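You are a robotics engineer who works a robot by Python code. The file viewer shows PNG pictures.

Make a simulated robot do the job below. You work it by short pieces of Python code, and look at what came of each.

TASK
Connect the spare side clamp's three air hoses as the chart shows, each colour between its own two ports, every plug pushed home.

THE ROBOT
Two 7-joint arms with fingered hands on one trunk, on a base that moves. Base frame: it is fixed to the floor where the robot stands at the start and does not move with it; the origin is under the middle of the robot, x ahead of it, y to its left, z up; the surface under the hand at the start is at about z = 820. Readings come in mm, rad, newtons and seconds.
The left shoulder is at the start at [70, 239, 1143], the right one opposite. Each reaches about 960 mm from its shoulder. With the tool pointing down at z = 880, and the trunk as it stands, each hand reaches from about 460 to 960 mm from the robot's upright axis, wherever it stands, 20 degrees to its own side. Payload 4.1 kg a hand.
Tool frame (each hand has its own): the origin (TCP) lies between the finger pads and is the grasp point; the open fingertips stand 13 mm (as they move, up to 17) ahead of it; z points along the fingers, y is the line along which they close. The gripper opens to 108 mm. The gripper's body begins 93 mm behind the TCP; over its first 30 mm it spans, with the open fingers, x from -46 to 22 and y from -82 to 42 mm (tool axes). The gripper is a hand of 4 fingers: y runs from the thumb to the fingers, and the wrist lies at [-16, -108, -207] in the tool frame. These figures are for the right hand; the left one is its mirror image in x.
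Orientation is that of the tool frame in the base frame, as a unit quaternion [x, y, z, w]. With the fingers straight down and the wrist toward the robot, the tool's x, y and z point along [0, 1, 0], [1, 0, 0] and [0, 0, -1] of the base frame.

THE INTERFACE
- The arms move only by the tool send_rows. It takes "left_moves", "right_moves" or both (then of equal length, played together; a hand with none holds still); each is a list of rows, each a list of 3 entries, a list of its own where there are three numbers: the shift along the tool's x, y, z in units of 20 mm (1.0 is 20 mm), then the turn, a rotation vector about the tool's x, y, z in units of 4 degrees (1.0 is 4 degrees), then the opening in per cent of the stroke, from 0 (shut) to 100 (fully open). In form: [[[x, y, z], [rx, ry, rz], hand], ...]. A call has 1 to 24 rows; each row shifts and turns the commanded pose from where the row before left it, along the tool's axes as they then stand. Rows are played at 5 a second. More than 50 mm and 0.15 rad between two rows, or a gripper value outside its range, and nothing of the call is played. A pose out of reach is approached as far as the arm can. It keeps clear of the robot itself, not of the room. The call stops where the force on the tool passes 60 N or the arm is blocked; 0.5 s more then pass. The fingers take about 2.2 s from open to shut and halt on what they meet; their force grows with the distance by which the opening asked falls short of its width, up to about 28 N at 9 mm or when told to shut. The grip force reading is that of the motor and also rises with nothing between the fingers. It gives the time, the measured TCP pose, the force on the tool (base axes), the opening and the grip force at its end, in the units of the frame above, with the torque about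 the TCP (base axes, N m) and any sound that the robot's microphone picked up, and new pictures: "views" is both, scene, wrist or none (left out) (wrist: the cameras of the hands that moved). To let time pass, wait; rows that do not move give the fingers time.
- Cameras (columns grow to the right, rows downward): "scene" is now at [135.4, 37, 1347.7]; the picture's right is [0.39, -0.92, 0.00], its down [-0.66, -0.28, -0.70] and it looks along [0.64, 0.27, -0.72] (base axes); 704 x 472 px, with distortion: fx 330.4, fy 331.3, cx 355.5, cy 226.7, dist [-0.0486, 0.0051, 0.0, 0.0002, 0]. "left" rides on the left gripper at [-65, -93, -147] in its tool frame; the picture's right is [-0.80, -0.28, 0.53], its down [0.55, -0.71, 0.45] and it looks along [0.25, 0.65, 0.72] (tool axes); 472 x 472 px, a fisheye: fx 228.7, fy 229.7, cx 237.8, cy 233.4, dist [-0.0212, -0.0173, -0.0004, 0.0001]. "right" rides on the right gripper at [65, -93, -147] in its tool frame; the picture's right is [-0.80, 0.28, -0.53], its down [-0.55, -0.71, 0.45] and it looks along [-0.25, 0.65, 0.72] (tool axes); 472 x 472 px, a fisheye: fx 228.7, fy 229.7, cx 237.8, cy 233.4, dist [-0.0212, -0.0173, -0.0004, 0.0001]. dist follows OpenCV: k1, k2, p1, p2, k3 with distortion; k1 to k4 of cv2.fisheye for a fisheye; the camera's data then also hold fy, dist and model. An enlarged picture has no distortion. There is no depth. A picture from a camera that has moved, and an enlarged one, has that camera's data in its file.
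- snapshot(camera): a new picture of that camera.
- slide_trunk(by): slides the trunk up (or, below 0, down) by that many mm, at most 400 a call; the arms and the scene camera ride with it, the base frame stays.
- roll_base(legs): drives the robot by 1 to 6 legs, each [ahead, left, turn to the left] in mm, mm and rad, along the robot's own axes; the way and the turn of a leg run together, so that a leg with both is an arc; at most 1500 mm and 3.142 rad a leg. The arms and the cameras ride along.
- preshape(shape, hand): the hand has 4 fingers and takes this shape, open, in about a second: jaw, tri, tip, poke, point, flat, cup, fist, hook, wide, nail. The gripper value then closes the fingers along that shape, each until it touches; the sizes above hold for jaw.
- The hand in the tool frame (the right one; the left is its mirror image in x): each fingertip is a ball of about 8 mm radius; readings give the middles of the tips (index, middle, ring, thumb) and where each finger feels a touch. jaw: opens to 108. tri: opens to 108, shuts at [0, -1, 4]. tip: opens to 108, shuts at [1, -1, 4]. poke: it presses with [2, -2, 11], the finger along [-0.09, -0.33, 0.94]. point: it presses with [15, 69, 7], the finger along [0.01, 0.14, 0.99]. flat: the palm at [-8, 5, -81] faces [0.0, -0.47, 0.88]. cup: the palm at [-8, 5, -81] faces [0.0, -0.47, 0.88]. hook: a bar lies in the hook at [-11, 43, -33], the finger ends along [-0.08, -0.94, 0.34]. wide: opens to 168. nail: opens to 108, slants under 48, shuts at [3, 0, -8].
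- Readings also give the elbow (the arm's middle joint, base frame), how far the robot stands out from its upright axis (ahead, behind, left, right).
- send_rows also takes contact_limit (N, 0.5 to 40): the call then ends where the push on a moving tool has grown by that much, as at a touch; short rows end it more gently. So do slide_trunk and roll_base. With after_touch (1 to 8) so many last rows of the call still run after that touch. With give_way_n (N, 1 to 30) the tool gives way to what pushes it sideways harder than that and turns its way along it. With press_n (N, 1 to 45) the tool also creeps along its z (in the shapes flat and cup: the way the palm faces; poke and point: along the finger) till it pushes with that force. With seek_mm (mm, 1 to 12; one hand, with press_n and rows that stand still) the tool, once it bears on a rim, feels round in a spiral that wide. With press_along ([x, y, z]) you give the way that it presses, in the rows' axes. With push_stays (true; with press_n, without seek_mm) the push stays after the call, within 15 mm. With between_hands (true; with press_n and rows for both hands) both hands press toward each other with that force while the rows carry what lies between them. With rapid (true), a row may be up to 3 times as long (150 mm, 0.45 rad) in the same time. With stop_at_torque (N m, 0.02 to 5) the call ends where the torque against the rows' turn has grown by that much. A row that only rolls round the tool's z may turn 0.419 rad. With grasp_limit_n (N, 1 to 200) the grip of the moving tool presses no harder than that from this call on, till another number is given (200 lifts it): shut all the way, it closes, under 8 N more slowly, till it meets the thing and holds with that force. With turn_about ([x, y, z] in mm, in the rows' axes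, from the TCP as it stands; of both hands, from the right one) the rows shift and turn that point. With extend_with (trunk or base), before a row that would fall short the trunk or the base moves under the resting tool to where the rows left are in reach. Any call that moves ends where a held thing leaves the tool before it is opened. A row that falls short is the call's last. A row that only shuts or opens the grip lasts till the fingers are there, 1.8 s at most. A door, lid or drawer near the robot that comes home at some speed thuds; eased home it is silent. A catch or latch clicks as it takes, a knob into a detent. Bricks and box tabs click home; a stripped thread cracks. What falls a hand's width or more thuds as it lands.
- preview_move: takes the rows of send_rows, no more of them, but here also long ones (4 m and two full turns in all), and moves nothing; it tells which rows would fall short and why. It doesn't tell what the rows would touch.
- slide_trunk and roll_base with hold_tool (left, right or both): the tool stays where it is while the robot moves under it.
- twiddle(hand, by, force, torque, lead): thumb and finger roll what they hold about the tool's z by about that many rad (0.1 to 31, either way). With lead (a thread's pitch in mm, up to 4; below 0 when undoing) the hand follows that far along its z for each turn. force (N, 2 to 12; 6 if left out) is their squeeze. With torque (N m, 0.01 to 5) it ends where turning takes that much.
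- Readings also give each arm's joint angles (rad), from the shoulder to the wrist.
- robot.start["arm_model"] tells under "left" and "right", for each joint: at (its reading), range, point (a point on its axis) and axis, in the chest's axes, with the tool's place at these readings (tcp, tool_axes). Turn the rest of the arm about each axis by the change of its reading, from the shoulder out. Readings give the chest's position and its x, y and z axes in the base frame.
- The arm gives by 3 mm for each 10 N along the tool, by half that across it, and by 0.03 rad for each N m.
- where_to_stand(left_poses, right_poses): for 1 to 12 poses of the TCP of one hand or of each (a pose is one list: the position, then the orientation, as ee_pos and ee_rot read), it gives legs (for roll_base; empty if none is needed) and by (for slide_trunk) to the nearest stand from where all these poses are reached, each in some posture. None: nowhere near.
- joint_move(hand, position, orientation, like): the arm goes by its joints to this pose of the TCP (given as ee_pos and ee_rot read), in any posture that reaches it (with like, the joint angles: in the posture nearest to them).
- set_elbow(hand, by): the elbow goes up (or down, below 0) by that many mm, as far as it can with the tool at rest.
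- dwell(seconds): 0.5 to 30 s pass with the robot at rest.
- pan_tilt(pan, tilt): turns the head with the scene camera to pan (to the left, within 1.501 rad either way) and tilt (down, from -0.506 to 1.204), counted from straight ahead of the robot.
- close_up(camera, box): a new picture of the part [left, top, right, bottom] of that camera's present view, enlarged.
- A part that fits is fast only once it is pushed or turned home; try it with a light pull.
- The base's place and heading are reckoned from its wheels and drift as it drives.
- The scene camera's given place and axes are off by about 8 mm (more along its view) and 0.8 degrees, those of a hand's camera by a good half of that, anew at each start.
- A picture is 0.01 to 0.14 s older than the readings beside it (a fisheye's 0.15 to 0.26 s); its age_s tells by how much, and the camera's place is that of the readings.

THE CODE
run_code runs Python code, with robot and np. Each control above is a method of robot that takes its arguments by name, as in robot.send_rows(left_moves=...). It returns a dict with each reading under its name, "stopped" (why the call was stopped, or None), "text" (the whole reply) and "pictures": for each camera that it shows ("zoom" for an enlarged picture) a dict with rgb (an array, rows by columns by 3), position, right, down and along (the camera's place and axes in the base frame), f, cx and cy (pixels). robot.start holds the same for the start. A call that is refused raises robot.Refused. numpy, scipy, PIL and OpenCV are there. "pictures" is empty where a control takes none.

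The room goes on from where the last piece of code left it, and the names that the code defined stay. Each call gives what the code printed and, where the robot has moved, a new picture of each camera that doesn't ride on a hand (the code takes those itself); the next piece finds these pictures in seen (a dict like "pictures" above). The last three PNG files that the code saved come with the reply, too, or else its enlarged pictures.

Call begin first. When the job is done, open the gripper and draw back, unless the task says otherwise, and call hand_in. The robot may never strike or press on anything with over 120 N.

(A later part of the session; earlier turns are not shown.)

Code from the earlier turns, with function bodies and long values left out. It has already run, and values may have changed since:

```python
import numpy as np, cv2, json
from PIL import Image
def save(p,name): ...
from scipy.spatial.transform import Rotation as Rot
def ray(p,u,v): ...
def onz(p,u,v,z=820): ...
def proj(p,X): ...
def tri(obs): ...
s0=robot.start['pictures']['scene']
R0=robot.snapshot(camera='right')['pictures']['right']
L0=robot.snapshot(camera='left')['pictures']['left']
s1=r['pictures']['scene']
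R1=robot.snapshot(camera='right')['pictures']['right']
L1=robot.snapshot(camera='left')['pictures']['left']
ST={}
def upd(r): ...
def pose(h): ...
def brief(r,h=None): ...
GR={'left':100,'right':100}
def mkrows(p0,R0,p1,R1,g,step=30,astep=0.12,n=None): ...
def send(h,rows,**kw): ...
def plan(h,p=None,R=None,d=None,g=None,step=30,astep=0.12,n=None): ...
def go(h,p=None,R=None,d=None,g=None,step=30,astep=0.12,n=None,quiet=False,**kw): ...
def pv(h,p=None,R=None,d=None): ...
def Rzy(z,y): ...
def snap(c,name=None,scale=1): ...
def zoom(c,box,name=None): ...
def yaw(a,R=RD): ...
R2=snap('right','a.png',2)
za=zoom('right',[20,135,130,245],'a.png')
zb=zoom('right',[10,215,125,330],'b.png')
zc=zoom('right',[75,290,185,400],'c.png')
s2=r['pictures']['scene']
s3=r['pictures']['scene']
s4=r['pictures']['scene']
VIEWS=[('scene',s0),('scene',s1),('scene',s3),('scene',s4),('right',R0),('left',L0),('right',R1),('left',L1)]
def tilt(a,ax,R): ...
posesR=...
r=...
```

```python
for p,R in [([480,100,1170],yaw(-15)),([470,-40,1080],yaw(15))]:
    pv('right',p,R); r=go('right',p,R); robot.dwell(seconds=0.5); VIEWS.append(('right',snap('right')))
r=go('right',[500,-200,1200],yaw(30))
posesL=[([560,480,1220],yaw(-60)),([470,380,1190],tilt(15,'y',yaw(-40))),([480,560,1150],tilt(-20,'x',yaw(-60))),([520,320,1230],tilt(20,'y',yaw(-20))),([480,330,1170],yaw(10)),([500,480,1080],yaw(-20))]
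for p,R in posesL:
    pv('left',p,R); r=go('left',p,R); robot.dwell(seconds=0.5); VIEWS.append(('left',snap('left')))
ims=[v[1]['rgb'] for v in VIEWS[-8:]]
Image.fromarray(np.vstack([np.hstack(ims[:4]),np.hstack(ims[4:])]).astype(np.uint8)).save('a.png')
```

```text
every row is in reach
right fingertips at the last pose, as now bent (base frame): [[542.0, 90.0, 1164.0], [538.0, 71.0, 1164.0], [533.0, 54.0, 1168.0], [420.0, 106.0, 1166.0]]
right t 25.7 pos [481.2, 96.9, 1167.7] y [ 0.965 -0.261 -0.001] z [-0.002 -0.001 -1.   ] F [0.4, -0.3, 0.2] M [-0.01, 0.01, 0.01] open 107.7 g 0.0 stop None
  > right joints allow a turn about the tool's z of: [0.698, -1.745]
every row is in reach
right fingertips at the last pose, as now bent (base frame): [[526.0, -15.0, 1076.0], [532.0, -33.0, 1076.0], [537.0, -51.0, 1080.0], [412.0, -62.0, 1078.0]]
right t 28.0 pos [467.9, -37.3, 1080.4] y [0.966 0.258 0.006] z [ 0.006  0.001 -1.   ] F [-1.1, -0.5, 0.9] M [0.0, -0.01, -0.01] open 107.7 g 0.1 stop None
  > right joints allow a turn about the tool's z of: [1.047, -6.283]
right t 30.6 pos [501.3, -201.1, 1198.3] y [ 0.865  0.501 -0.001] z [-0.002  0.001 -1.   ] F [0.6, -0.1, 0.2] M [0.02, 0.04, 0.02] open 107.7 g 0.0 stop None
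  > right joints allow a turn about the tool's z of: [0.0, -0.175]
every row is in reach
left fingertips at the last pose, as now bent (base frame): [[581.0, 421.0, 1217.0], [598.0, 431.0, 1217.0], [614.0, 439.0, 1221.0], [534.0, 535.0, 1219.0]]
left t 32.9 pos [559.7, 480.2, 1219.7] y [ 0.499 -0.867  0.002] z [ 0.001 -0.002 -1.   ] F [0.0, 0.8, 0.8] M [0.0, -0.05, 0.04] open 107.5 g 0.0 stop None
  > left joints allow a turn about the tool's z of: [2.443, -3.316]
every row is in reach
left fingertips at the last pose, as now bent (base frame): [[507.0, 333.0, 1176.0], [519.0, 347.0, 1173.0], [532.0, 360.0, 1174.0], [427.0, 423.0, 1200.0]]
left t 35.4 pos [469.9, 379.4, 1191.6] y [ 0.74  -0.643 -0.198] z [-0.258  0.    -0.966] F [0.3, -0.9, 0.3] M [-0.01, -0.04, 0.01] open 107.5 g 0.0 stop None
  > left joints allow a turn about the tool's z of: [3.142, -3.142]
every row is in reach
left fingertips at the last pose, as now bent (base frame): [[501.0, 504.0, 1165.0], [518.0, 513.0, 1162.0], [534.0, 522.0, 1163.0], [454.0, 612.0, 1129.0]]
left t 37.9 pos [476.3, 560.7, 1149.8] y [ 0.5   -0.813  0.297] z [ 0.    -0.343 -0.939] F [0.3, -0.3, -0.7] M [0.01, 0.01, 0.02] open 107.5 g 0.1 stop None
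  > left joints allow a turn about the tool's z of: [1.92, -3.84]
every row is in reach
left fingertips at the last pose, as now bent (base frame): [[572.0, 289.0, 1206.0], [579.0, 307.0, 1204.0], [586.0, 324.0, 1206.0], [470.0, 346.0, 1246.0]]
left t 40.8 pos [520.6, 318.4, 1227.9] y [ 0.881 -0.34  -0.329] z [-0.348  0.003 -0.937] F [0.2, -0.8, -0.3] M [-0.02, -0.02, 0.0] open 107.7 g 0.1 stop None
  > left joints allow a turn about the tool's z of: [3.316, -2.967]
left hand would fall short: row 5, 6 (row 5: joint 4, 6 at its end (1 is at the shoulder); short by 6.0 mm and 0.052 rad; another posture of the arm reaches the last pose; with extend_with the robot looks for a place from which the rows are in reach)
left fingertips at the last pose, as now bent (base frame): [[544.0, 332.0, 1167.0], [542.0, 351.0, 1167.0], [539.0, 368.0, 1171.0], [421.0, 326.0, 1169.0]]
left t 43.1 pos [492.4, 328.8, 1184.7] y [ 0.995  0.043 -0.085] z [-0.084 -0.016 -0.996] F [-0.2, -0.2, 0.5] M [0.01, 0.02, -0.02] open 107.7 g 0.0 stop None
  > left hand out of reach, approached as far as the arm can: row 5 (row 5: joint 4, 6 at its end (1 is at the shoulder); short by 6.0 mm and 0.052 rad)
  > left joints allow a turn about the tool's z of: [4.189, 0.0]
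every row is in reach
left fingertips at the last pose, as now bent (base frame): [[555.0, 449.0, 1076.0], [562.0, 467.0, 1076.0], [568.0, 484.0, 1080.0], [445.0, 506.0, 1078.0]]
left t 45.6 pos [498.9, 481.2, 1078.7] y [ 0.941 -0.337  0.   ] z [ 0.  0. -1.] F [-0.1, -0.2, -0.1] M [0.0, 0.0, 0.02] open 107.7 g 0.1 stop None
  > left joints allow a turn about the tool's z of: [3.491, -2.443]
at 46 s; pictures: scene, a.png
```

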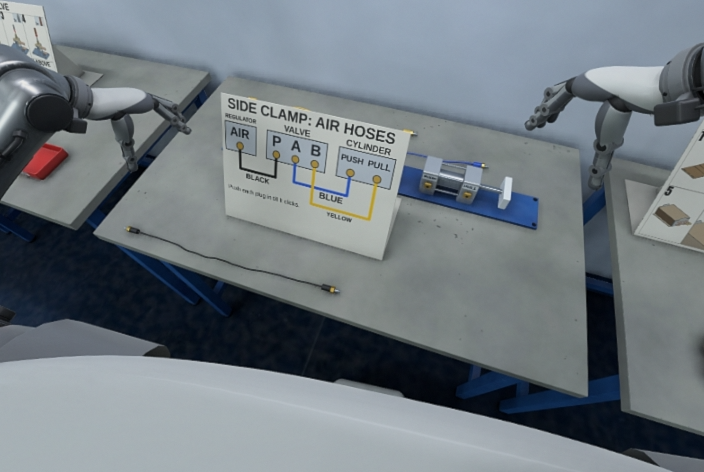

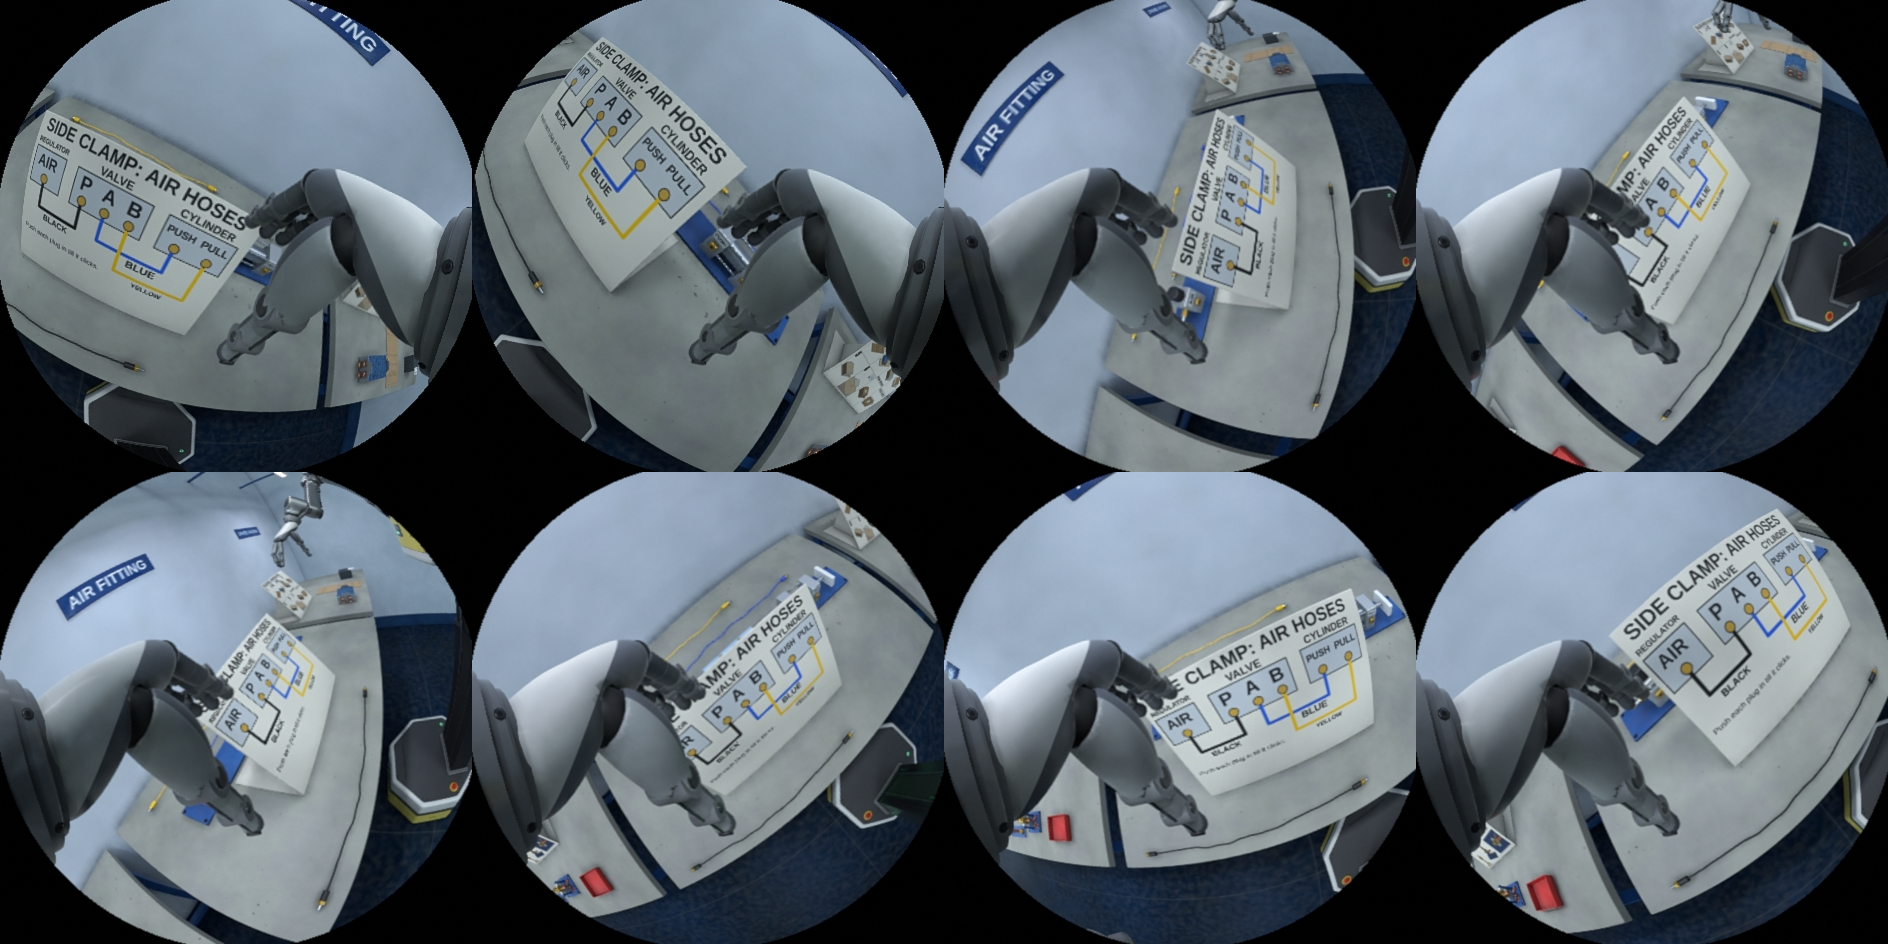

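```python
from scipy.optimize import least_squares
import pickle
CAL={'scene':np.zeros(6),'left':np.zeros(6),'right':np.zeros(6)}
def corr(p,c,x=None):
    x=CAL[c] if x is None else x
    M=np.stack([p['right'],p['down'],p['along']],1).astype(float)
    U,_,Vt=np.linalg.svd(M);M=U@Vt
    q=dict(p);q['position']=np.array(p['position'],float)+M@x[:3]
    M=M@Rot.from_rotvec(x[3:]/1000).as_matrix()
    q['right'],q['down'],q['along']=M[:,0],M[:,1],M[:,2]
    return q
ea=np.array([-0.122,-0.992,0]);eb=np.array([-0.48,0.06,-0.875]);eb-=ea*(ea@eb);ea/=np.linalg.norm(ea);eb/=np.linalg.norm(eb)
CH0=(np.array([672,422,1092.]),Rot.from_matrix(np.stack([ea,eb,np.cross(ea,eb)],1)))
def chartpts(CH,ab): return CH[0]+CH[1].apply(np.c_[ab,np.zeros(len(ab))])
MG=40
def rect(p,CH):
    a,b=np.meshgrid(np.arange(-MG,420+MG),np.arange(-MG,300+MG))
    uv=proj(p,chartpts(CH,np.c_[a.ravel(),b.ravel()].astype(float))).astype(np.float32)
    return cv2.remap(np.array(p['rgb']).astype(np.uint8),uv[:,0].reshape(a.shape),uv[:,1].reshape(a.shape),cv2.INTER_CUBIC)
def gray(im): return cv2.GaussianBlur(cv2.cvtColor(im,cv2.COLOR_RGB2GRAY).astype(np.float32),(0,0),1.5)
def match(ref,im,pts,S=22,H=18,thr=0.85):
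    out=[]
    for i,(a,b) in enumerate(pts):
        x,y=int(a)+MG,int(b)+MG
        T=ref[y-H:y+H+1,x-H:x+H+1];W=im[y-H-S:y+H+S+1,x-H-S:x+H+S+1]
        c=cv2.matchTemplate(W,T,cv2.TM_CCOEFF_NORMED);_,m,_,(j,k)=cv2.minMaxLoc(c)
        if m<thr or j in(0,2*S) or k in (0,2*S): continue
        dx=0.5*(c[k,j-1]-c[k,j+1])/(c[k,j-1]-2*m+c[k,j+1]);dy=0.5*(c[k-1,j]-c[k+1,j])/(c[k-1,j]-2*m+c[k+1,j])
        out.append((i,a+j-S+dx,b+k-S+dy))
    return out
CH=CH0
for it in range(3):
    ref=gray(rect(corr(s0,'scene'),CH))
    msk=np.zeros(ref.shape,np.uint8);msk[MG+18:MG+280,MG+18:MG+402]=255
    PT=cv2.goodFeaturesToTrack(ref,70,0.05,18,mask=msk,blockSize=15).reshape(-1,2).round()-MG
    OB=[]
    for c,p in VIEWS:
        q=corr(p,c);m=match(ref,gray(rect(q,CH)),PT,S=22 if it==0 else 6)
        if len(m)<6: OB.append(None);continue
        m=np.array(m);OB.append((m[:,0].astype(int),proj(q,chartpts(CH,m[:,1:]))))
    n=len(PT);nv=len(VIEWS)
    def unpack(x):
        return {'scene':x[0:6],'left':x[6:12],'right':x[12:18]},(CH[0]+x[18:21],CH[1]*Rot.from_rotvec(x[21:24]/1000)),x[24:30],x[30:].reshape(nv,6)
    def res(x,detail=False):
        C,ch,h,pvw=unpack(x);out=[]
        ab=PT.astype(float);a=(ab[:,0]-210)/210;b=(ab[:,1]-150)/150
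        ab=ab+np.c_[h[0]*a+h[2]*b+(h[3]*a+h[4]*b)*a,h[1]*b+(h[3]*a+h[4]*b)*b*150/210]
        X=chartpts(ch,ab)
        for k,((c,p),o) in enumerate(zip(VIEWS,OB)):
            if o is None: continue
            e=(proj(corr(p,c,C[c]+pvw[k]),X[o[0]])-o[1]).ravel()/0.4
            if detail: print(c,len(o[0]),round(float(np.median(abs(e))*0.4),2),pvw[k].round(1))
            out.append(e)
        pri=[C['scene']/[6,6,8,10,10,10],C['left']/[4,4,4,6,6,6],C['right']/[4,4,4,6,6,6],h/10,(pvw/[.4,.4,.4,1.2,1.2,1.2]).ravel()]
        return np.concatenate(out+pri)
    x0=np.r_[CAL['scene'],CAL['left'],CAL['right'],np.zeros(12+6*nv)]
    sol=least_squares(res,x0,loss='soft_l1',max_nfev=25)
    if it==2: res(sol.x,True)
    C,CHn,h,_=unpack(sol.x);CAL=dict(C);CH=CHn
    print(it,sol.cost,CAL,CH[0],h)
print(CH[1].as_matrix())
ims=[rect(corr(VIEWS[i][1],VIEWS[i][0]),CH) for i in (0,1,12,len(VIEWS)-1)]
Image.fromarray(np.vstack([np.hstack(ims[:2]),np.hstack(ims[2:])])).save('a.png')
```

```text
0 89.94775486862085 {'scene': array([  5.76 ,   5.031,  -3.221, -11.409, -10.048,   1.649]), 'left': array([ 1.915,  2.563, -0.06 , -5.562,  2.985, -5.854]), 'right': array([-3.561,  2.043, -0.575, -0.225,  1.535,  6.774])} [ 665.343  419.105 1082.983] [ 0.645  0.284  0.407  0.073 -0.324  0.   ]
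1 82.49241411041997 {'scene': array([  5.673,   5.01 ,  -3.283, -11.421,  -9.935,   1.596]), 'left': array([ 1.928,  2.535, -0.086, -5.559,  2.895, -5.88 ]), 'right': array([-3.494,  2.075, -0.604, -0.164,  1.467,  6.871])} [ 665.355  419.298 1083.082] [-0.077 -0.     0.019  0.037 -0.005  0.   ]
scene 67 0.01 [-0.1 -0.   0.1  0.1 -0.1  0. ]
scene 67 0.04 [ 0.  -0.  -0.1  0.1 -0.1 -0. ]
scene 67 0.02 [ 0.   0.   0.1 -0.2  0.2  0.1]
scene 67 0.04 [ 0.   0.  -0.1 -0.1 -0.  -0.1]
right 67 0.04 [-0.1 -0.5 -0.2  4.1 -1.9 -0.6]
left 58 0.04 [-0.3  0.   0.3 -0.5 -2.8 -0.6]
right 67 0.05 [-0.2  0.1  0.1  0.  -0.5 -2. ]
left 67 0.05 [ 0.1  0.1 -0.  -0.5  0.3  0.1]
right 62 0.06 [-0.2 -0.2 -0.   0.2 -0.3  0.5]
right 56 0.05 [ 0.3  0.6 -0.1 -2.1  1.1 -0.3]
right 55 0.1 [-0.6 -0.2  0.4 -0.5  0.5  1. ]
right 62 0.05 [ 0.5  0.1 -0.2 -0.4  0.6 -0.4]
right 67 0.03 [-0.1 -0.4 -0.   1.  -0.   0.5]
right 67 0.04 [ 0.6  1.1  0.1 -0.3  0.1  0.9]
left 65 0.06 [ 0.1 -0.6  0.7  0.8 -0.2  0.2]
left 53 0.05 [ 0.3 -0.  -0.2  0.4  1.7  0.4]
left 52 0.06 [-0.2  0.5 -0.1 -0.9 -0.1  0. ]
left 59 0.05 [-0.3 -0.1 -0.4 -0.  -0.2 -0.6]
left 64 0.05 [-0.  -0.1  1.   0.4 -0.7  0.4]
left 67 0.04 [ 0.3  0.2 -0.7  0.1  2.2 -0.3]
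2 82.2396827109255 {'scene': array([  5.681,   4.926,  -3.293, -11.556,  -9.93 ,   1.596]), 'left': array([ 1.925,  2.554, -0.078, -5.561,  2.898, -5.907]), 'right': array([-3.521,  1.983, -0.569, -0.328,  1.504,  6.788])} [ 665.438  419.47  1083.07 ] [-0.062 -0.008 -0.014  0.007 -0.029 -0.   ]
[[-0.116 -0.497  0.86 ]
 [-0.993  0.06  -0.099]
 [-0.002 -0.865 -0.501]]
at 46 s; pictures: a.png
```

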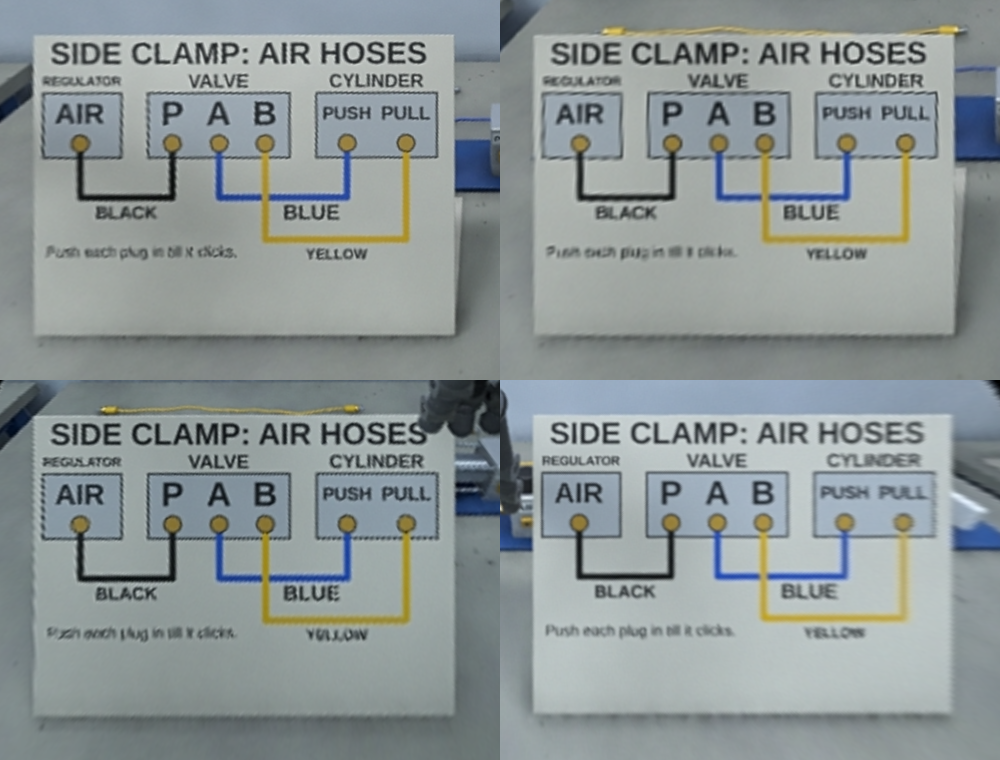

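```python
CHORIG=CH; CHREF=rect(corr(s0,'scene'),CH); CHPT=PT.copy()
_snap,_zoom=snap,zoom
def snap(c,name=None,scale=1): return corr(_snap(c,name,scale),c)
def zoom(c,box,name=None): return corr(_zoom(c,box,name),c)
corn=chartpts(CH,np.array([[-6,-5],[414,-5],[414,295],[-6,295.]]));print(corn)
def ortho(p,x0,x1,y0,y1,z,s=1.0,grid=50,name=None):
    # up = +x, left = +y
    xs=np.arange(x1,x0,-1/s);ys=np.arange(y1,y0,-1/s)
    Y,X=np.meshgrid(ys,xs)
    P=np.c_[X.ravel(),Y.ravel(),np.full(X.size,z)]
    uv=proj(p,P).astype(np.float32)
    uv[(P-p['position'])@p['along']<1]=-10
    im=cv2.remap(np.array(p['rgb']).astype(np.uint8),uv[:,0].reshape(X.shape),uv[:,1].reshape(X.shape),cv2.INTER_CUBIC)
    if grid:
        ov=im.copy()
        for x in np.arange(np.ceil(x0/grid)*grid,x1,grid):
            r=int(round((x1-x)*s));cv2.line(ov,(0,r),(im.shape[1],r),(255,0,0),1);cv2.putText(im,str(int(x)),(2,r-2),0,0.4,(255,255,0),1);cv2.putText(ov,str(int(x)),(2,r-2),0,0.4,(255,255,0),1)
        for y in np.arange(np.ceil(y0/grid)*grid,y1,grid):
            c=int(round((y1-y)*s));cv2.line(ov,(c,0),(c,im.shape[0]),(255,0,0),1);cv2.putText(im,str(int(y)),(c+2,12),0,0.4,(255,255,0),1);cv2.putText(ov,str(int(y)),(c+2,12),0,0.4,(255,255,0),1)
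        im=cv2.addWeighted(im,0.7,ov,0.3,0)
    if name: Image.fromarray(im).save(name)
    return im
ortho(corr(s1,'scene'),150,1150,-900,900,824,0.9,100,'a.png')
ortho(corr(R2,'right'),450,1100,-500,800,824,1.2,100,'b.png')
ortho(corr(R1,'right'),100,1100,-1300,300,824,0.8,100,'c.png')
pickle.dump((CAL,CHORIG,CHREF,CHPT),open('cal.pkl','wb'))
```

```text
[[ 668.621  425.13  1087.41 ]
 [ 619.882    7.969 1086.531]
 [ 470.636   25.953  826.912]
 [ 519.375  443.114  827.791]]
at 46 s; pictures: a.png, b.png, c.png
```

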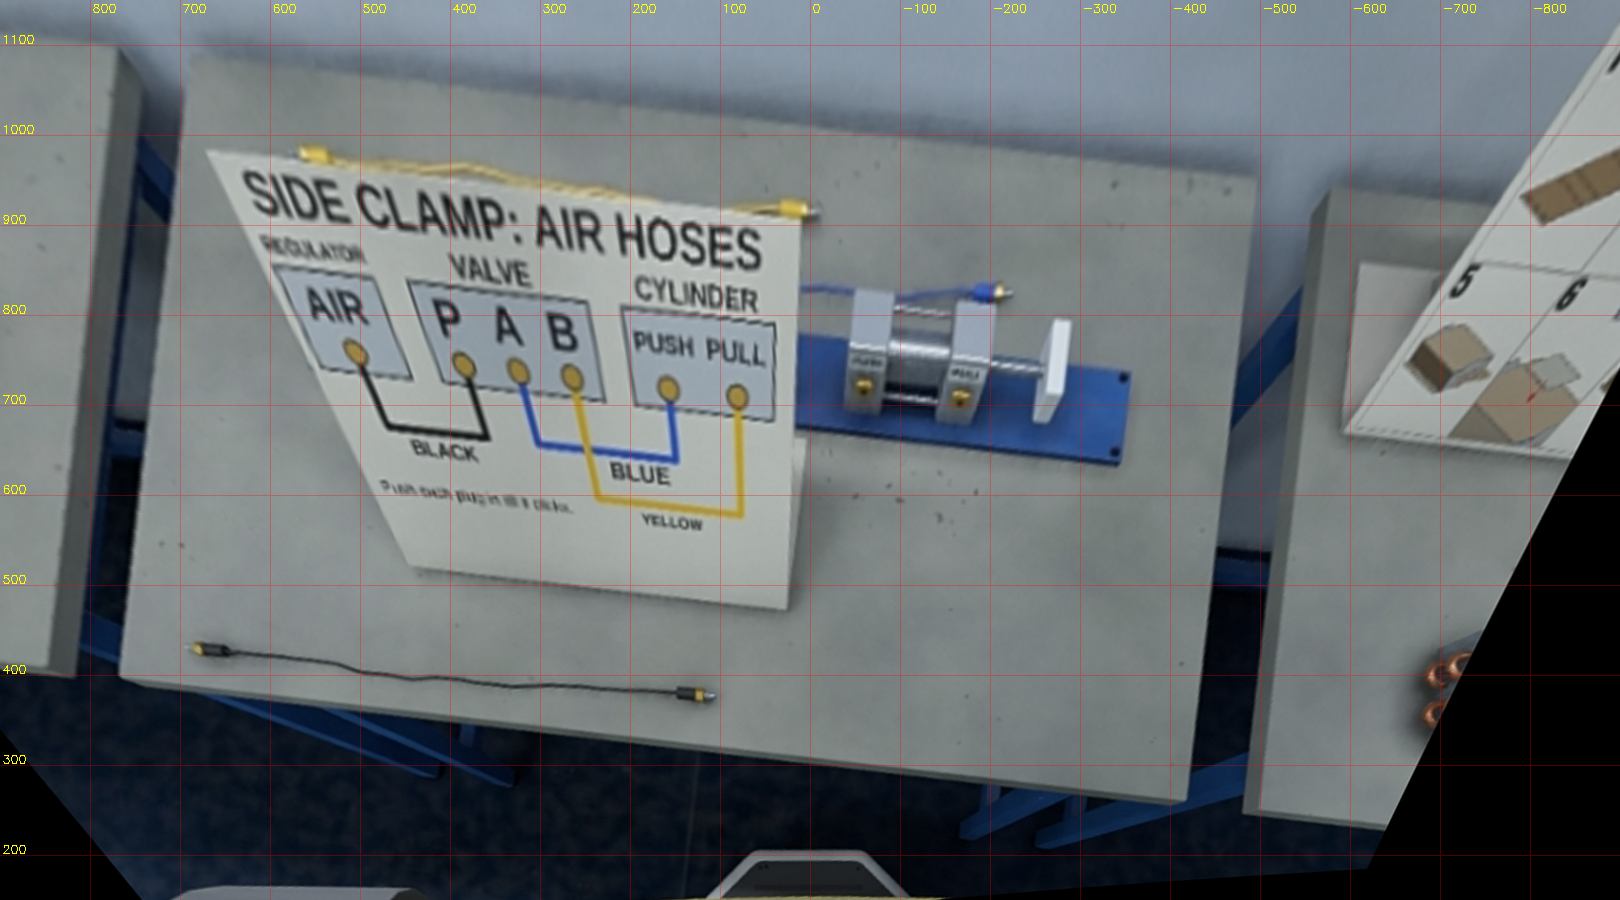

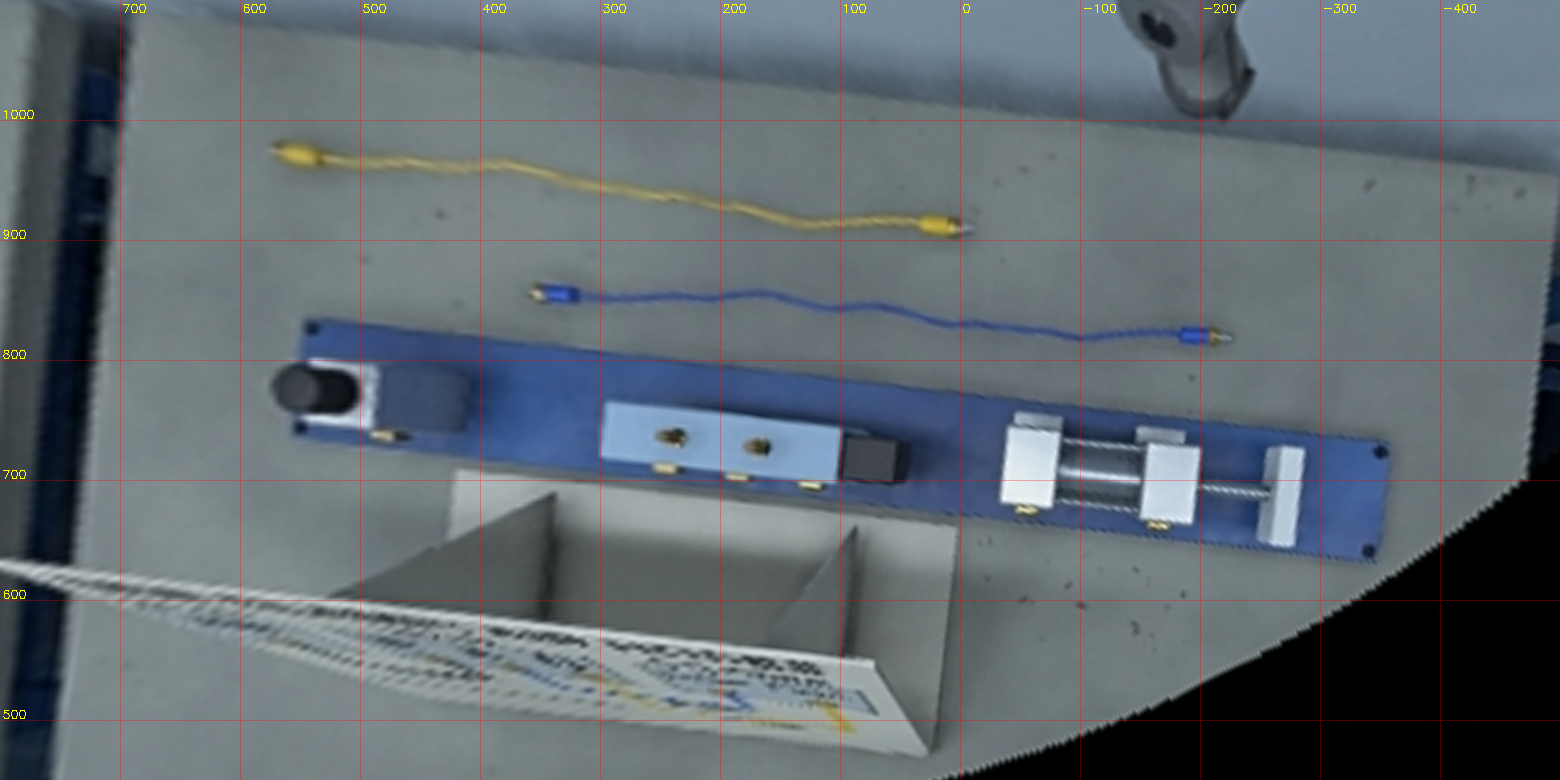

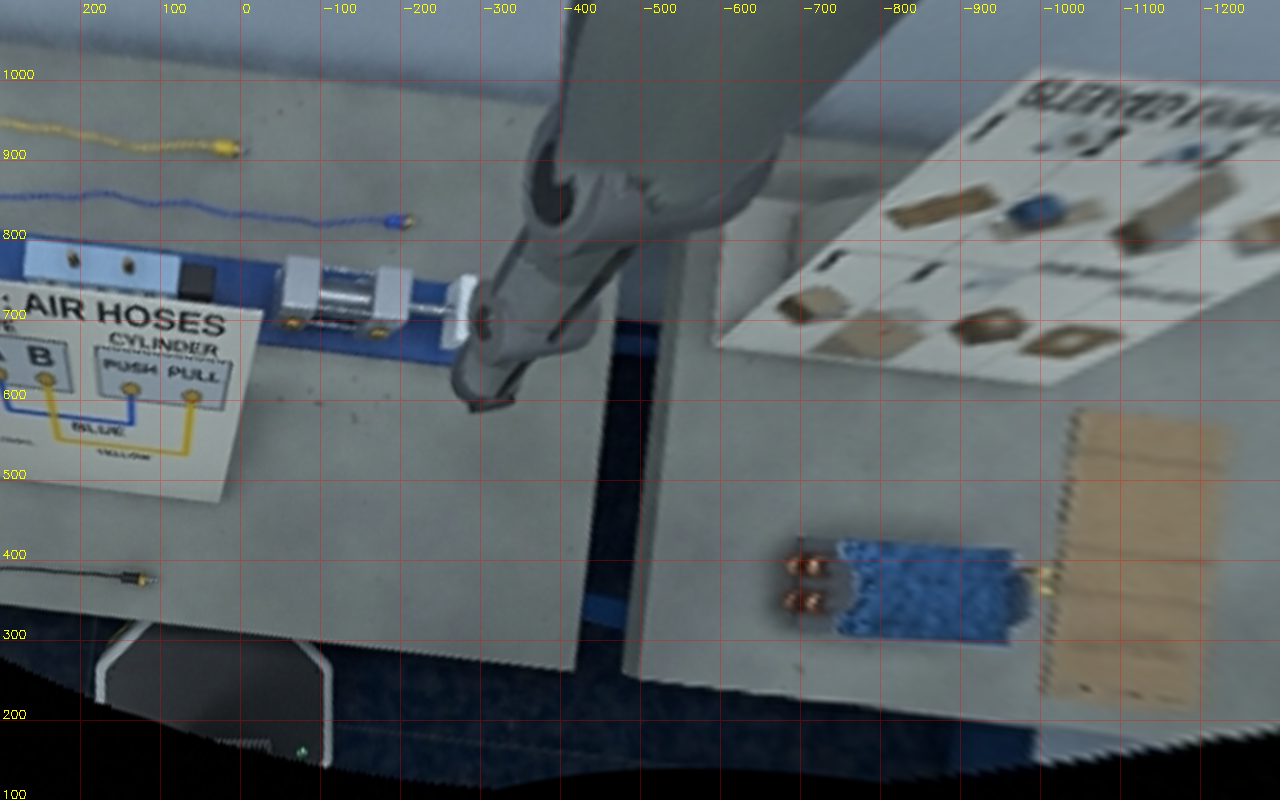

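```python
TH=np.radians(-6.62); U=np.array([np.cos(TH),np.sin(TH),0]);V=np.array([-np.sin(TH),np.cos(TH),0]);Z=np.array([0,0,1.]);O=np.array([261,-417,0.])
def W(u,v,z): return O+u*U+v*V+z*Z
def T(p): p=np.array(p,float)-O; return np.array([p@U,p@V,p[2]]).round(1)
print([T(c) for c in corn])
def base_to(u,v,th=None,**kw):
    x,y,h=ST['robot x, y, heading'];th=TH if th is None else th
    d=W(u,v,0)[:2]-[x,y];legs=[]
    if abs(th-h)>0.02: legs.append([0,0,float(th-h)]);h=th
    legs.append([float(d@[np.cos(h),np.sin(h)]),float(d@[-np.sin(h),np.cos(h)]),0])
    r=upd(robot.roll_base(legs=legs,**kw));brief(r);x,y,h=r['robot x, y, heading'];print('base',T([x,y,0]),h,r['stands out']);return r
go('left',d=[0,0,100])
base_to(-330,674)
r=upd(robot.pan_tilt(pan=0,tilt=0.9))
def locchart(views,CH,S=22):
    ref=gray(CHREF)
    for it in range(3):
        ob=[]
        for p in views:
            m=match(ref,gray(rect(p,CH)),CHPT,S=S if it==0 else 6,thr=0.8)
            if len(m)>5: m=np.array(m);ob.append((p,m[:,0].astype(int),proj(p,chartpts(CH,m[:,1:]))))
        f=lambda x:np.concatenate([(proj(p,chartpts((CH[0]+x[:3],CH[1]*Rot.from_rotvec(x[3:]/1000)),CHPT[i].astype(float)))-uv).ravel() for p,i,uv in ob])
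        s=least_squares(f,np.zeros(6),loss='soft_l1',f_scale=0.5);CH=(CH[0]+s.x[:3],CH[1]*Rot.from_rotvec(s.x[3:]/1000))
    print('matches',[len(o[1]) for o in ob],'res',np.median(abs(s.fun)).round(2))
    print('chart corners TL TR BR BL (u,v,z)',[T(c).tolist() for c in chartpts(CH,np.array([[-6,-5],[414,-5],[414,295],[-6,295.]]))])
    return CH
CH=locchart([snap('scene')],CHORIG)
```

```text
[array([ 307.8,  883.5, 1087.4]), array([ 307.5,  463.5, 1086.5]), array([157.2, 464.2, 826.9]), array([157.5, 884.2, 827.8])]
left t 47.4 pos [502.3, 478.9, 1181.5] y [ 0.941 -0.337 -0.002] z [-0.001  0.002 -1.   ] F [-0.4, 0.5, 0.7] M [0.02, 0.01, 0.03] open 107.7 g 0.0 stop None
  > left joints allow a turn about the tool's z of: [3.316, -2.443]
left t 50.5 pos [565.9, 700.3, 1180.8] y [ 0.895 -0.446 -0.001] z [-0.002 -0.001 -1.   ] F [-0.4, 0.4, 0.1] M [-0.04, -0.01, -0.03] open 107.7 g 0.1 stop None
right t 50.5 pos [485.1, 23.4, 1197.5] y [0.919 0.395 0.002] z [ 0.001  0.002 -1.   ] F [0.9, 1.0, 0.3] M [-0.02, 0.04, 0.01] open 107.7 g 0.0 stop None
base [-327.4  664.4    0. ] -0.12 [586.0, 289.0, 687.0, 591.0]
matches [67] res 0.03
chart corners TL TR BR BL (u,v,z) [[310.1, 878.6, 1087.1], [309.2, 458.6, 1086.4], [158.5, 459.4, 827.0], [159.4, 879.4, 827.7]]
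at 52 s; pictures: scene
```

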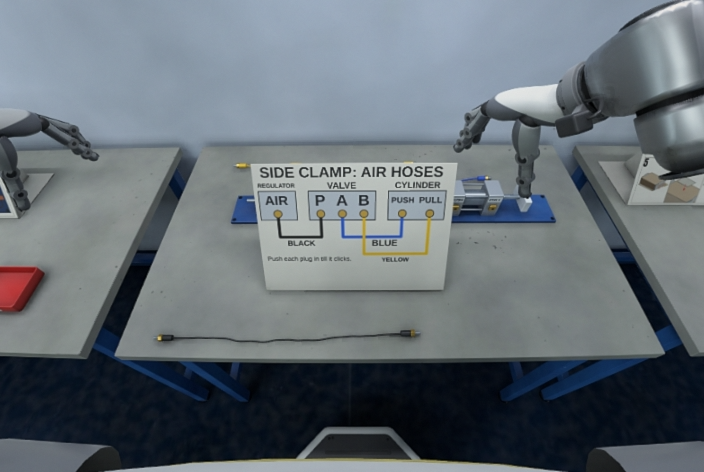

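```python
def setframe(pts_T,pts_W):
    global O,U,V,TH
    a=np.array(pts_T,float)[:,:2];b=np.array(pts_W,float)[:,:2];ac=a-a.mean(0);bc=b-b.mean(0)
    TH=np.arctan2((ac[:,0]*bc[:,1]-ac[:,1]*bc[:,0]).sum(),(ac*bc).sum())
    U=np.array([np.cos(TH),np.sin(TH),0]);V=np.array([-np.sin(TH),np.cos(TH),0])
    O=np.r_[b.mean(0),0]-a.mean(0)[0]*U-a.mean(0)[1]*V
    e=b-(O[:2]+np.outer(a[:,0],U[:2])+np.outer(a[:,1],V[:2]))
    print('frame',O.round(1),np.degrees(TH).round(2),'res',np.linalg.norm(e,axis=1).round(1));return e
AB4=np.array([[-6,-5],[414,-5],[414,295],[-6,295.]])
CH_T0=np.array([T(c) for c in corn])
setframe(CH_T0,chartpts(CH,AB4))
def orthoT(p,u0,u1,v0,v1,z,s=1.0,grid=50,name=None):
    q=dict(p);M=np.stack([U,V,Z])
    q['position']=M@(p['position']-O)
    for k in('right','down','along'): q[k]=M@p[k]
    return ortho(q,u0,u1,v0,v1,z,s,grid,name)
sref=snap('scene');LREF=orthoT(sref,-100,800,-250,1450,826,1,0)
orthoT(sref,-100,800,-250,1450,826,1,100,'a.png')
def chartgrasp(CH,h,depth=30,b=127,down=20):
    M=CH[1].as_matrix();ea,eb,n=M.T;s=1 if h=='left' else -1
    a=-6+depth if h=='left' else 414-depth
    z=s*ea*np.cos(np.radians(down))+eb*np.sin(np.radians(down))
    return chartpts(CH,np.array([[a,b]]))[0]+2*n,Rzy(z,n)
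for dn in (0,20,40):
  for h in('left','right'):
    p,R=chartgrasp(CH,h,-60,down=dn);print(dn,h,T(p));pv(h,p,R)
```

```text
frame [ 261.3 -421.6    0. ] -6.7 res [0.2 0.2 0.2 0.2]
0 left [243.5 943.8 972.1]
every row is in reach
left fingertips at the last pose, as now bent (base frame): [[670.0, 476.0, 950.0], [661.0, 478.0, 933.0], [653.0, 483.0, 917.0], [558.0, 492.0, 997.0]]
0 right [243.1 403.8 971.1]
every row is in reach
right fingertips at the last pose, as now bent (base frame): [[607.0, -51.0, 947.0], [599.0, -50.0, 930.0], [589.0, -52.0, 914.0], [494.0, -40.0, 994.0]]
20 left [243.5 943.8 972.1]
every row is in reach
left fingertips at the last pose, as now bent (base frame): [[669.0, 474.0, 948.0], [662.0, 481.0, 932.0], [655.0, 492.0, 919.0], [558.0, 494.0, 997.0]]
20 right [243.1 403.8 971.1]
every row is in reach
right fingertips at the last pose, as now bent (base frame): [[607.0, -48.0, 945.0], [598.0, -54.0, 929.0], [589.0, -63.0, 916.0], [494.0, -42.0, 994.0]]
40 left [243.5 943.8 972.1]
every row is in reach
left fingertips at the last pose, as now bent (base frame): [[667.0, 472.0, 946.0], [662.0, 485.0, 933.0], [658.0, 500.0, 923.0], [558.0, 497.0, 998.0]]
40 right [243.1 403.8 971.1]
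every row is in reach
right fingertips at the last pose, as now bent (base frame): [[605.0, -46.0, 943.0], [597.0, -57.0, 929.0], [590.0, -71.0, 920.0], [494.0, -45.0, 995.0]]
at 52 s; pictures: scene, a.png
```

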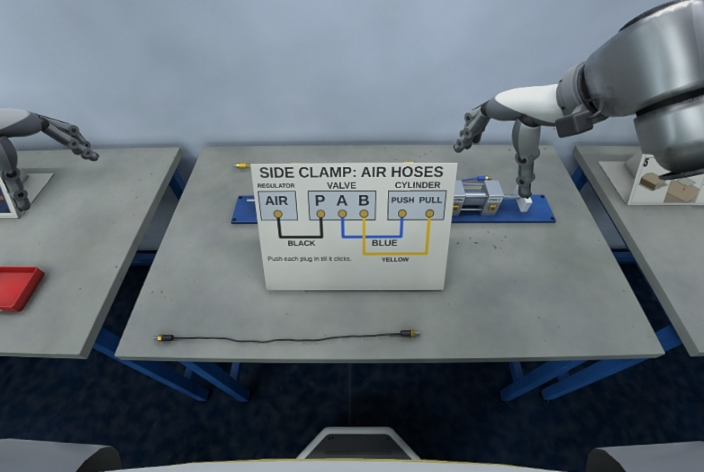

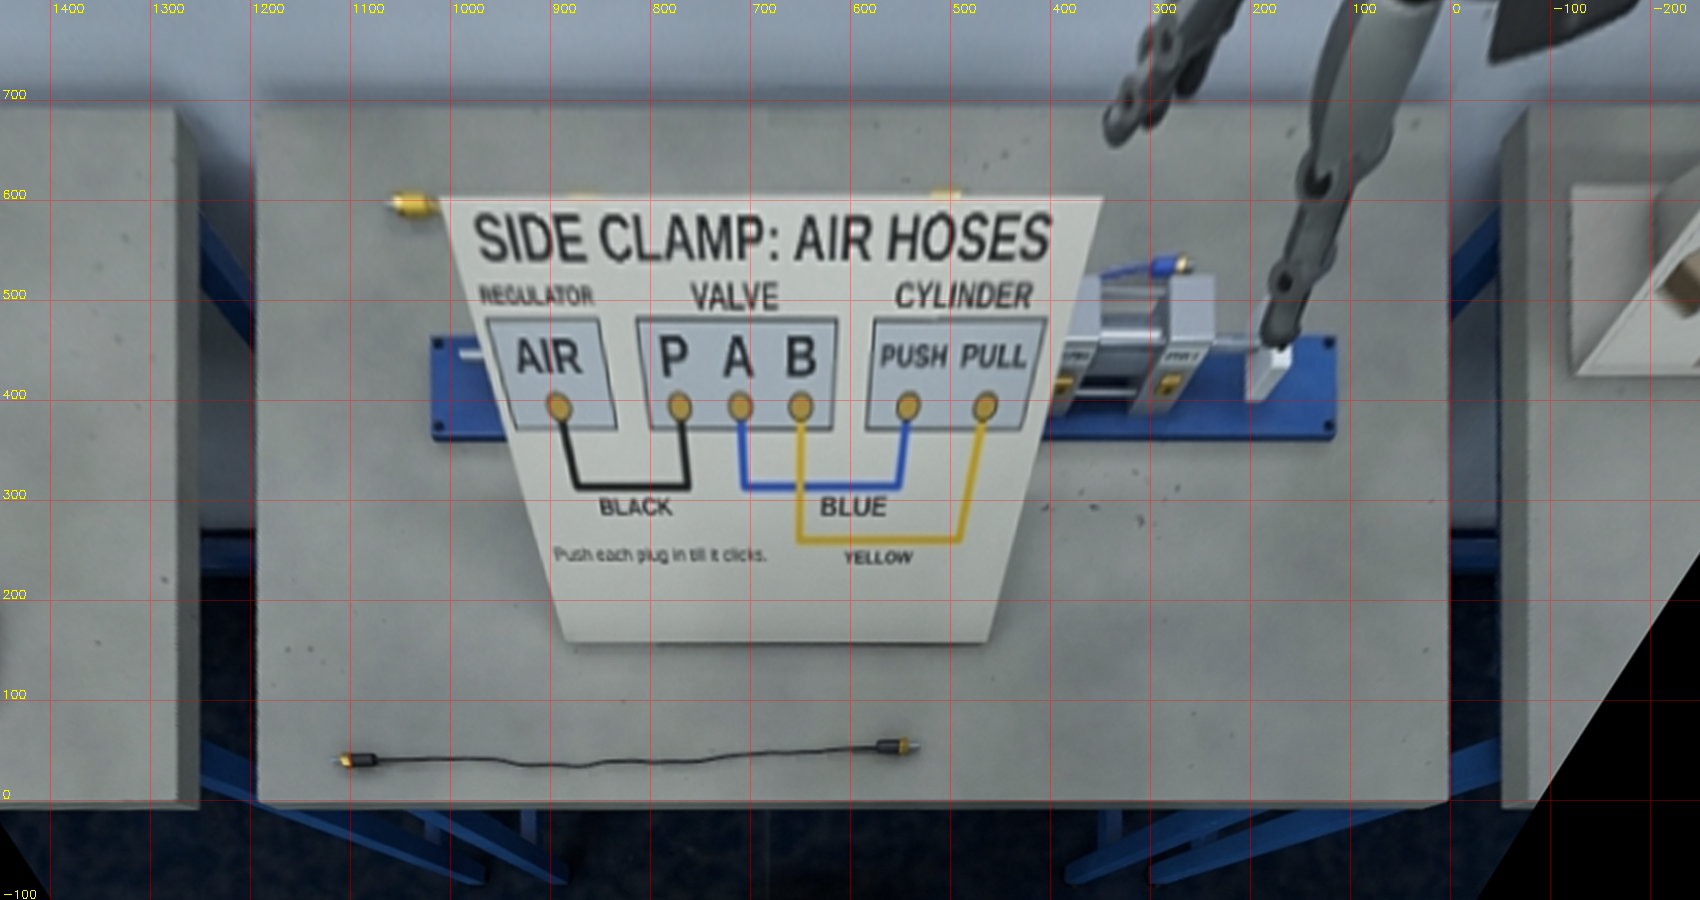

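```python
for h in('left','right'):
    p,R=chartgrasp(CH,h,-60,down=20)
    s=1 if h=='left' else -1
    go(h,W(200,674+s*340,1190),g=55,quiet=True)
    go(h,p+s*50*V+60*Z,R,quiet=True)
    r=go(h,p,R);print(r[h+'_joint angles'],T(r[h+'_elbow']))
a=snap('left');b=snap('right')
Image.fromarray(np.hstack([a['rgb'],b['rgb']]).astype(np.uint8)).save('a.png')
CH=locchart([snap('scene'),a,b],CH)
```

```text
left t 57.6 pos [612.8, 485.4, 970.8] y [ 0.862 -0.102 -0.496] z [-0.279 -0.913 -0.297] F [-0.3, 1.0, 0.6] M [0.05, -0.02, -0.01] open 58.9 g 0.0 stop None
  > left joints allow a turn about the tool's z of: [1.92, -2.269]
[0.161, 0.691, -0.049, 1.77, 1.501, -1.185, 0.902] [-165.6 1148.1 1052.8]
right t 65.0 pos [550.1, -49.9, 969.6] y [ 0.854 -0.102 -0.51 ] z [-0.06   0.955 -0.291] F [-0.3, -0.5, 0.3] M [0.02, 0.04, 0.0] open 59.2 g 0.0 stop None
  > right joints allow a turn about the tool's z of: [2.269, -1.92]
[0.723, 1.283, -1.161, 1.723, 2.468, -0.44, 0.471] [ -81.3   93.4 1274.1]
matches [67, 23, 33] res 0.47
chart corners TL TR BR BL (u,v,z) [[306.2, 882.7, 1086.3], [308.8, 462.8, 1081.2], [158.4, 465.0, 821.6], [155.8, 884.9, 826.7]]
at 65 s; pictures: scene, a.png
```

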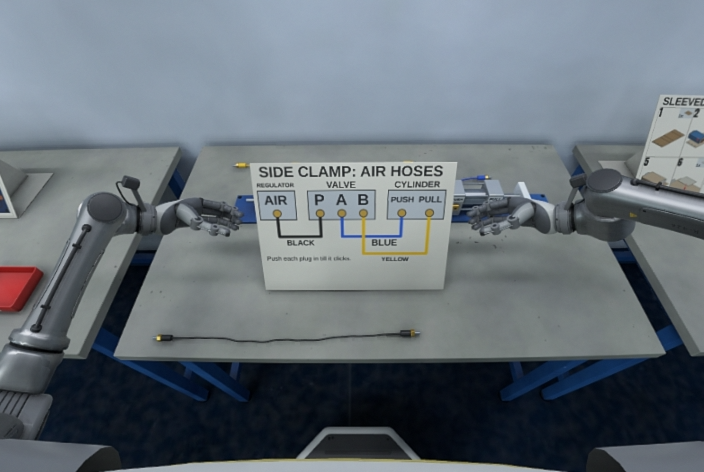

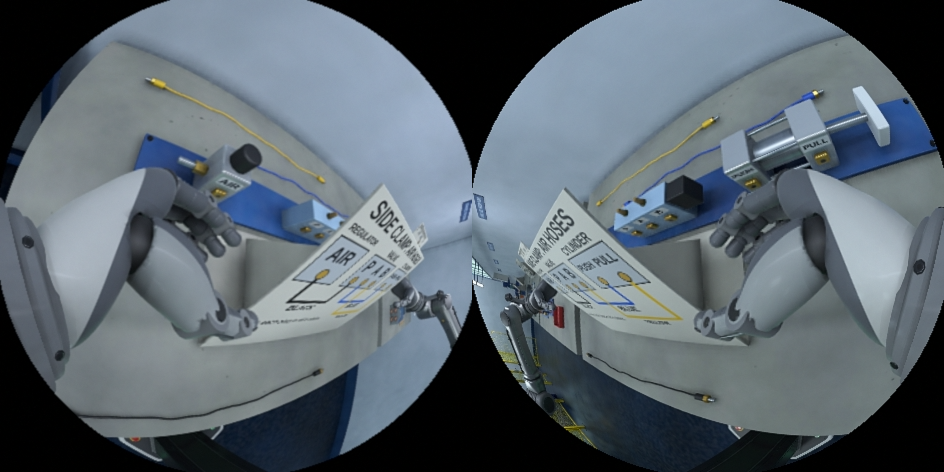

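```python
CH=locchart([snap('scene')],CH)
def go2(pl=None,Rl=None,pr=None,Rr=None,d=None,g=None,step=30,astep=0.12,n=None,quiet=False,**kw):
    if g is not None: GR['left']=GR['right']=g
    if n is None: n=max(len(plan('left',pl,Rl,d,None,step,astep)),len(plan('right',pr,Rr,d,None,step,astep)))
    a=plan('left',pl,Rl,d,n=n);b=plan('right',pr,Rr,d,n=n)
    for i in range(0,n,24):
        r=upd(robot.send_rows(left_moves=a[i:i+24],right_moves=b[i:i+24],**kw))
        if r['stopped']: break
    if not quiet or r['stopped']: brief(r)
    return r
pl,Rl=chartgrasp(CH,'left',30);pr,Rr=chartgrasp(CH,'right',30)
r=go2(pl,Rl,pr,Rr,step=10,contact_limit=4)
def both(name='a.png',scale=1):
    a=snap('left');b=snap('right')
    im=Image.fromarray(np.hstack([a['rgb'],b['rgb']]).astype(np.uint8))
    im.resize((im.width*scale,im.height*scale),Image.LANCZOS).save(name);return a,b
both(scale=2);print(pl,pr)
```

```text
matches [67] res 0.04
chart corners TL TR BR BL (u,v,z) [[307.6, 883.7, 1087.2], [307.8, 463.7, 1086.4], [157.4, 464.1, 826.8], [157.2, 884.1, 827.6]]
left t 69.6 pos [603.5, 400.6, 972.4] y [ 0.861 -0.104 -0.498] z [-0.28  -0.914 -0.293] F [-0.6, 0.7, 0.0] M [0.0, -0.01, -0.01] open 58.9 g 0.0 stop None
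right t 69.6 pos [559.8, 40.7, 973.2] y [ 0.861 -0.099 -0.5  ] z [-0.061  0.954 -0.293] F [0.0, 0.7, -0.6] M [0.0, -0.01, 0.03] open 59.2 g 0.1 stop None
  > left joints allow a turn about the tool's z of: [2.094, -2.443]
  > right joints allow a turn about the tool's z of: [2.618, -2.269]
[602.419 398.051 971.903] [560.595  40.489 971.213]
at 70 s; pictures: scene, a.png
```

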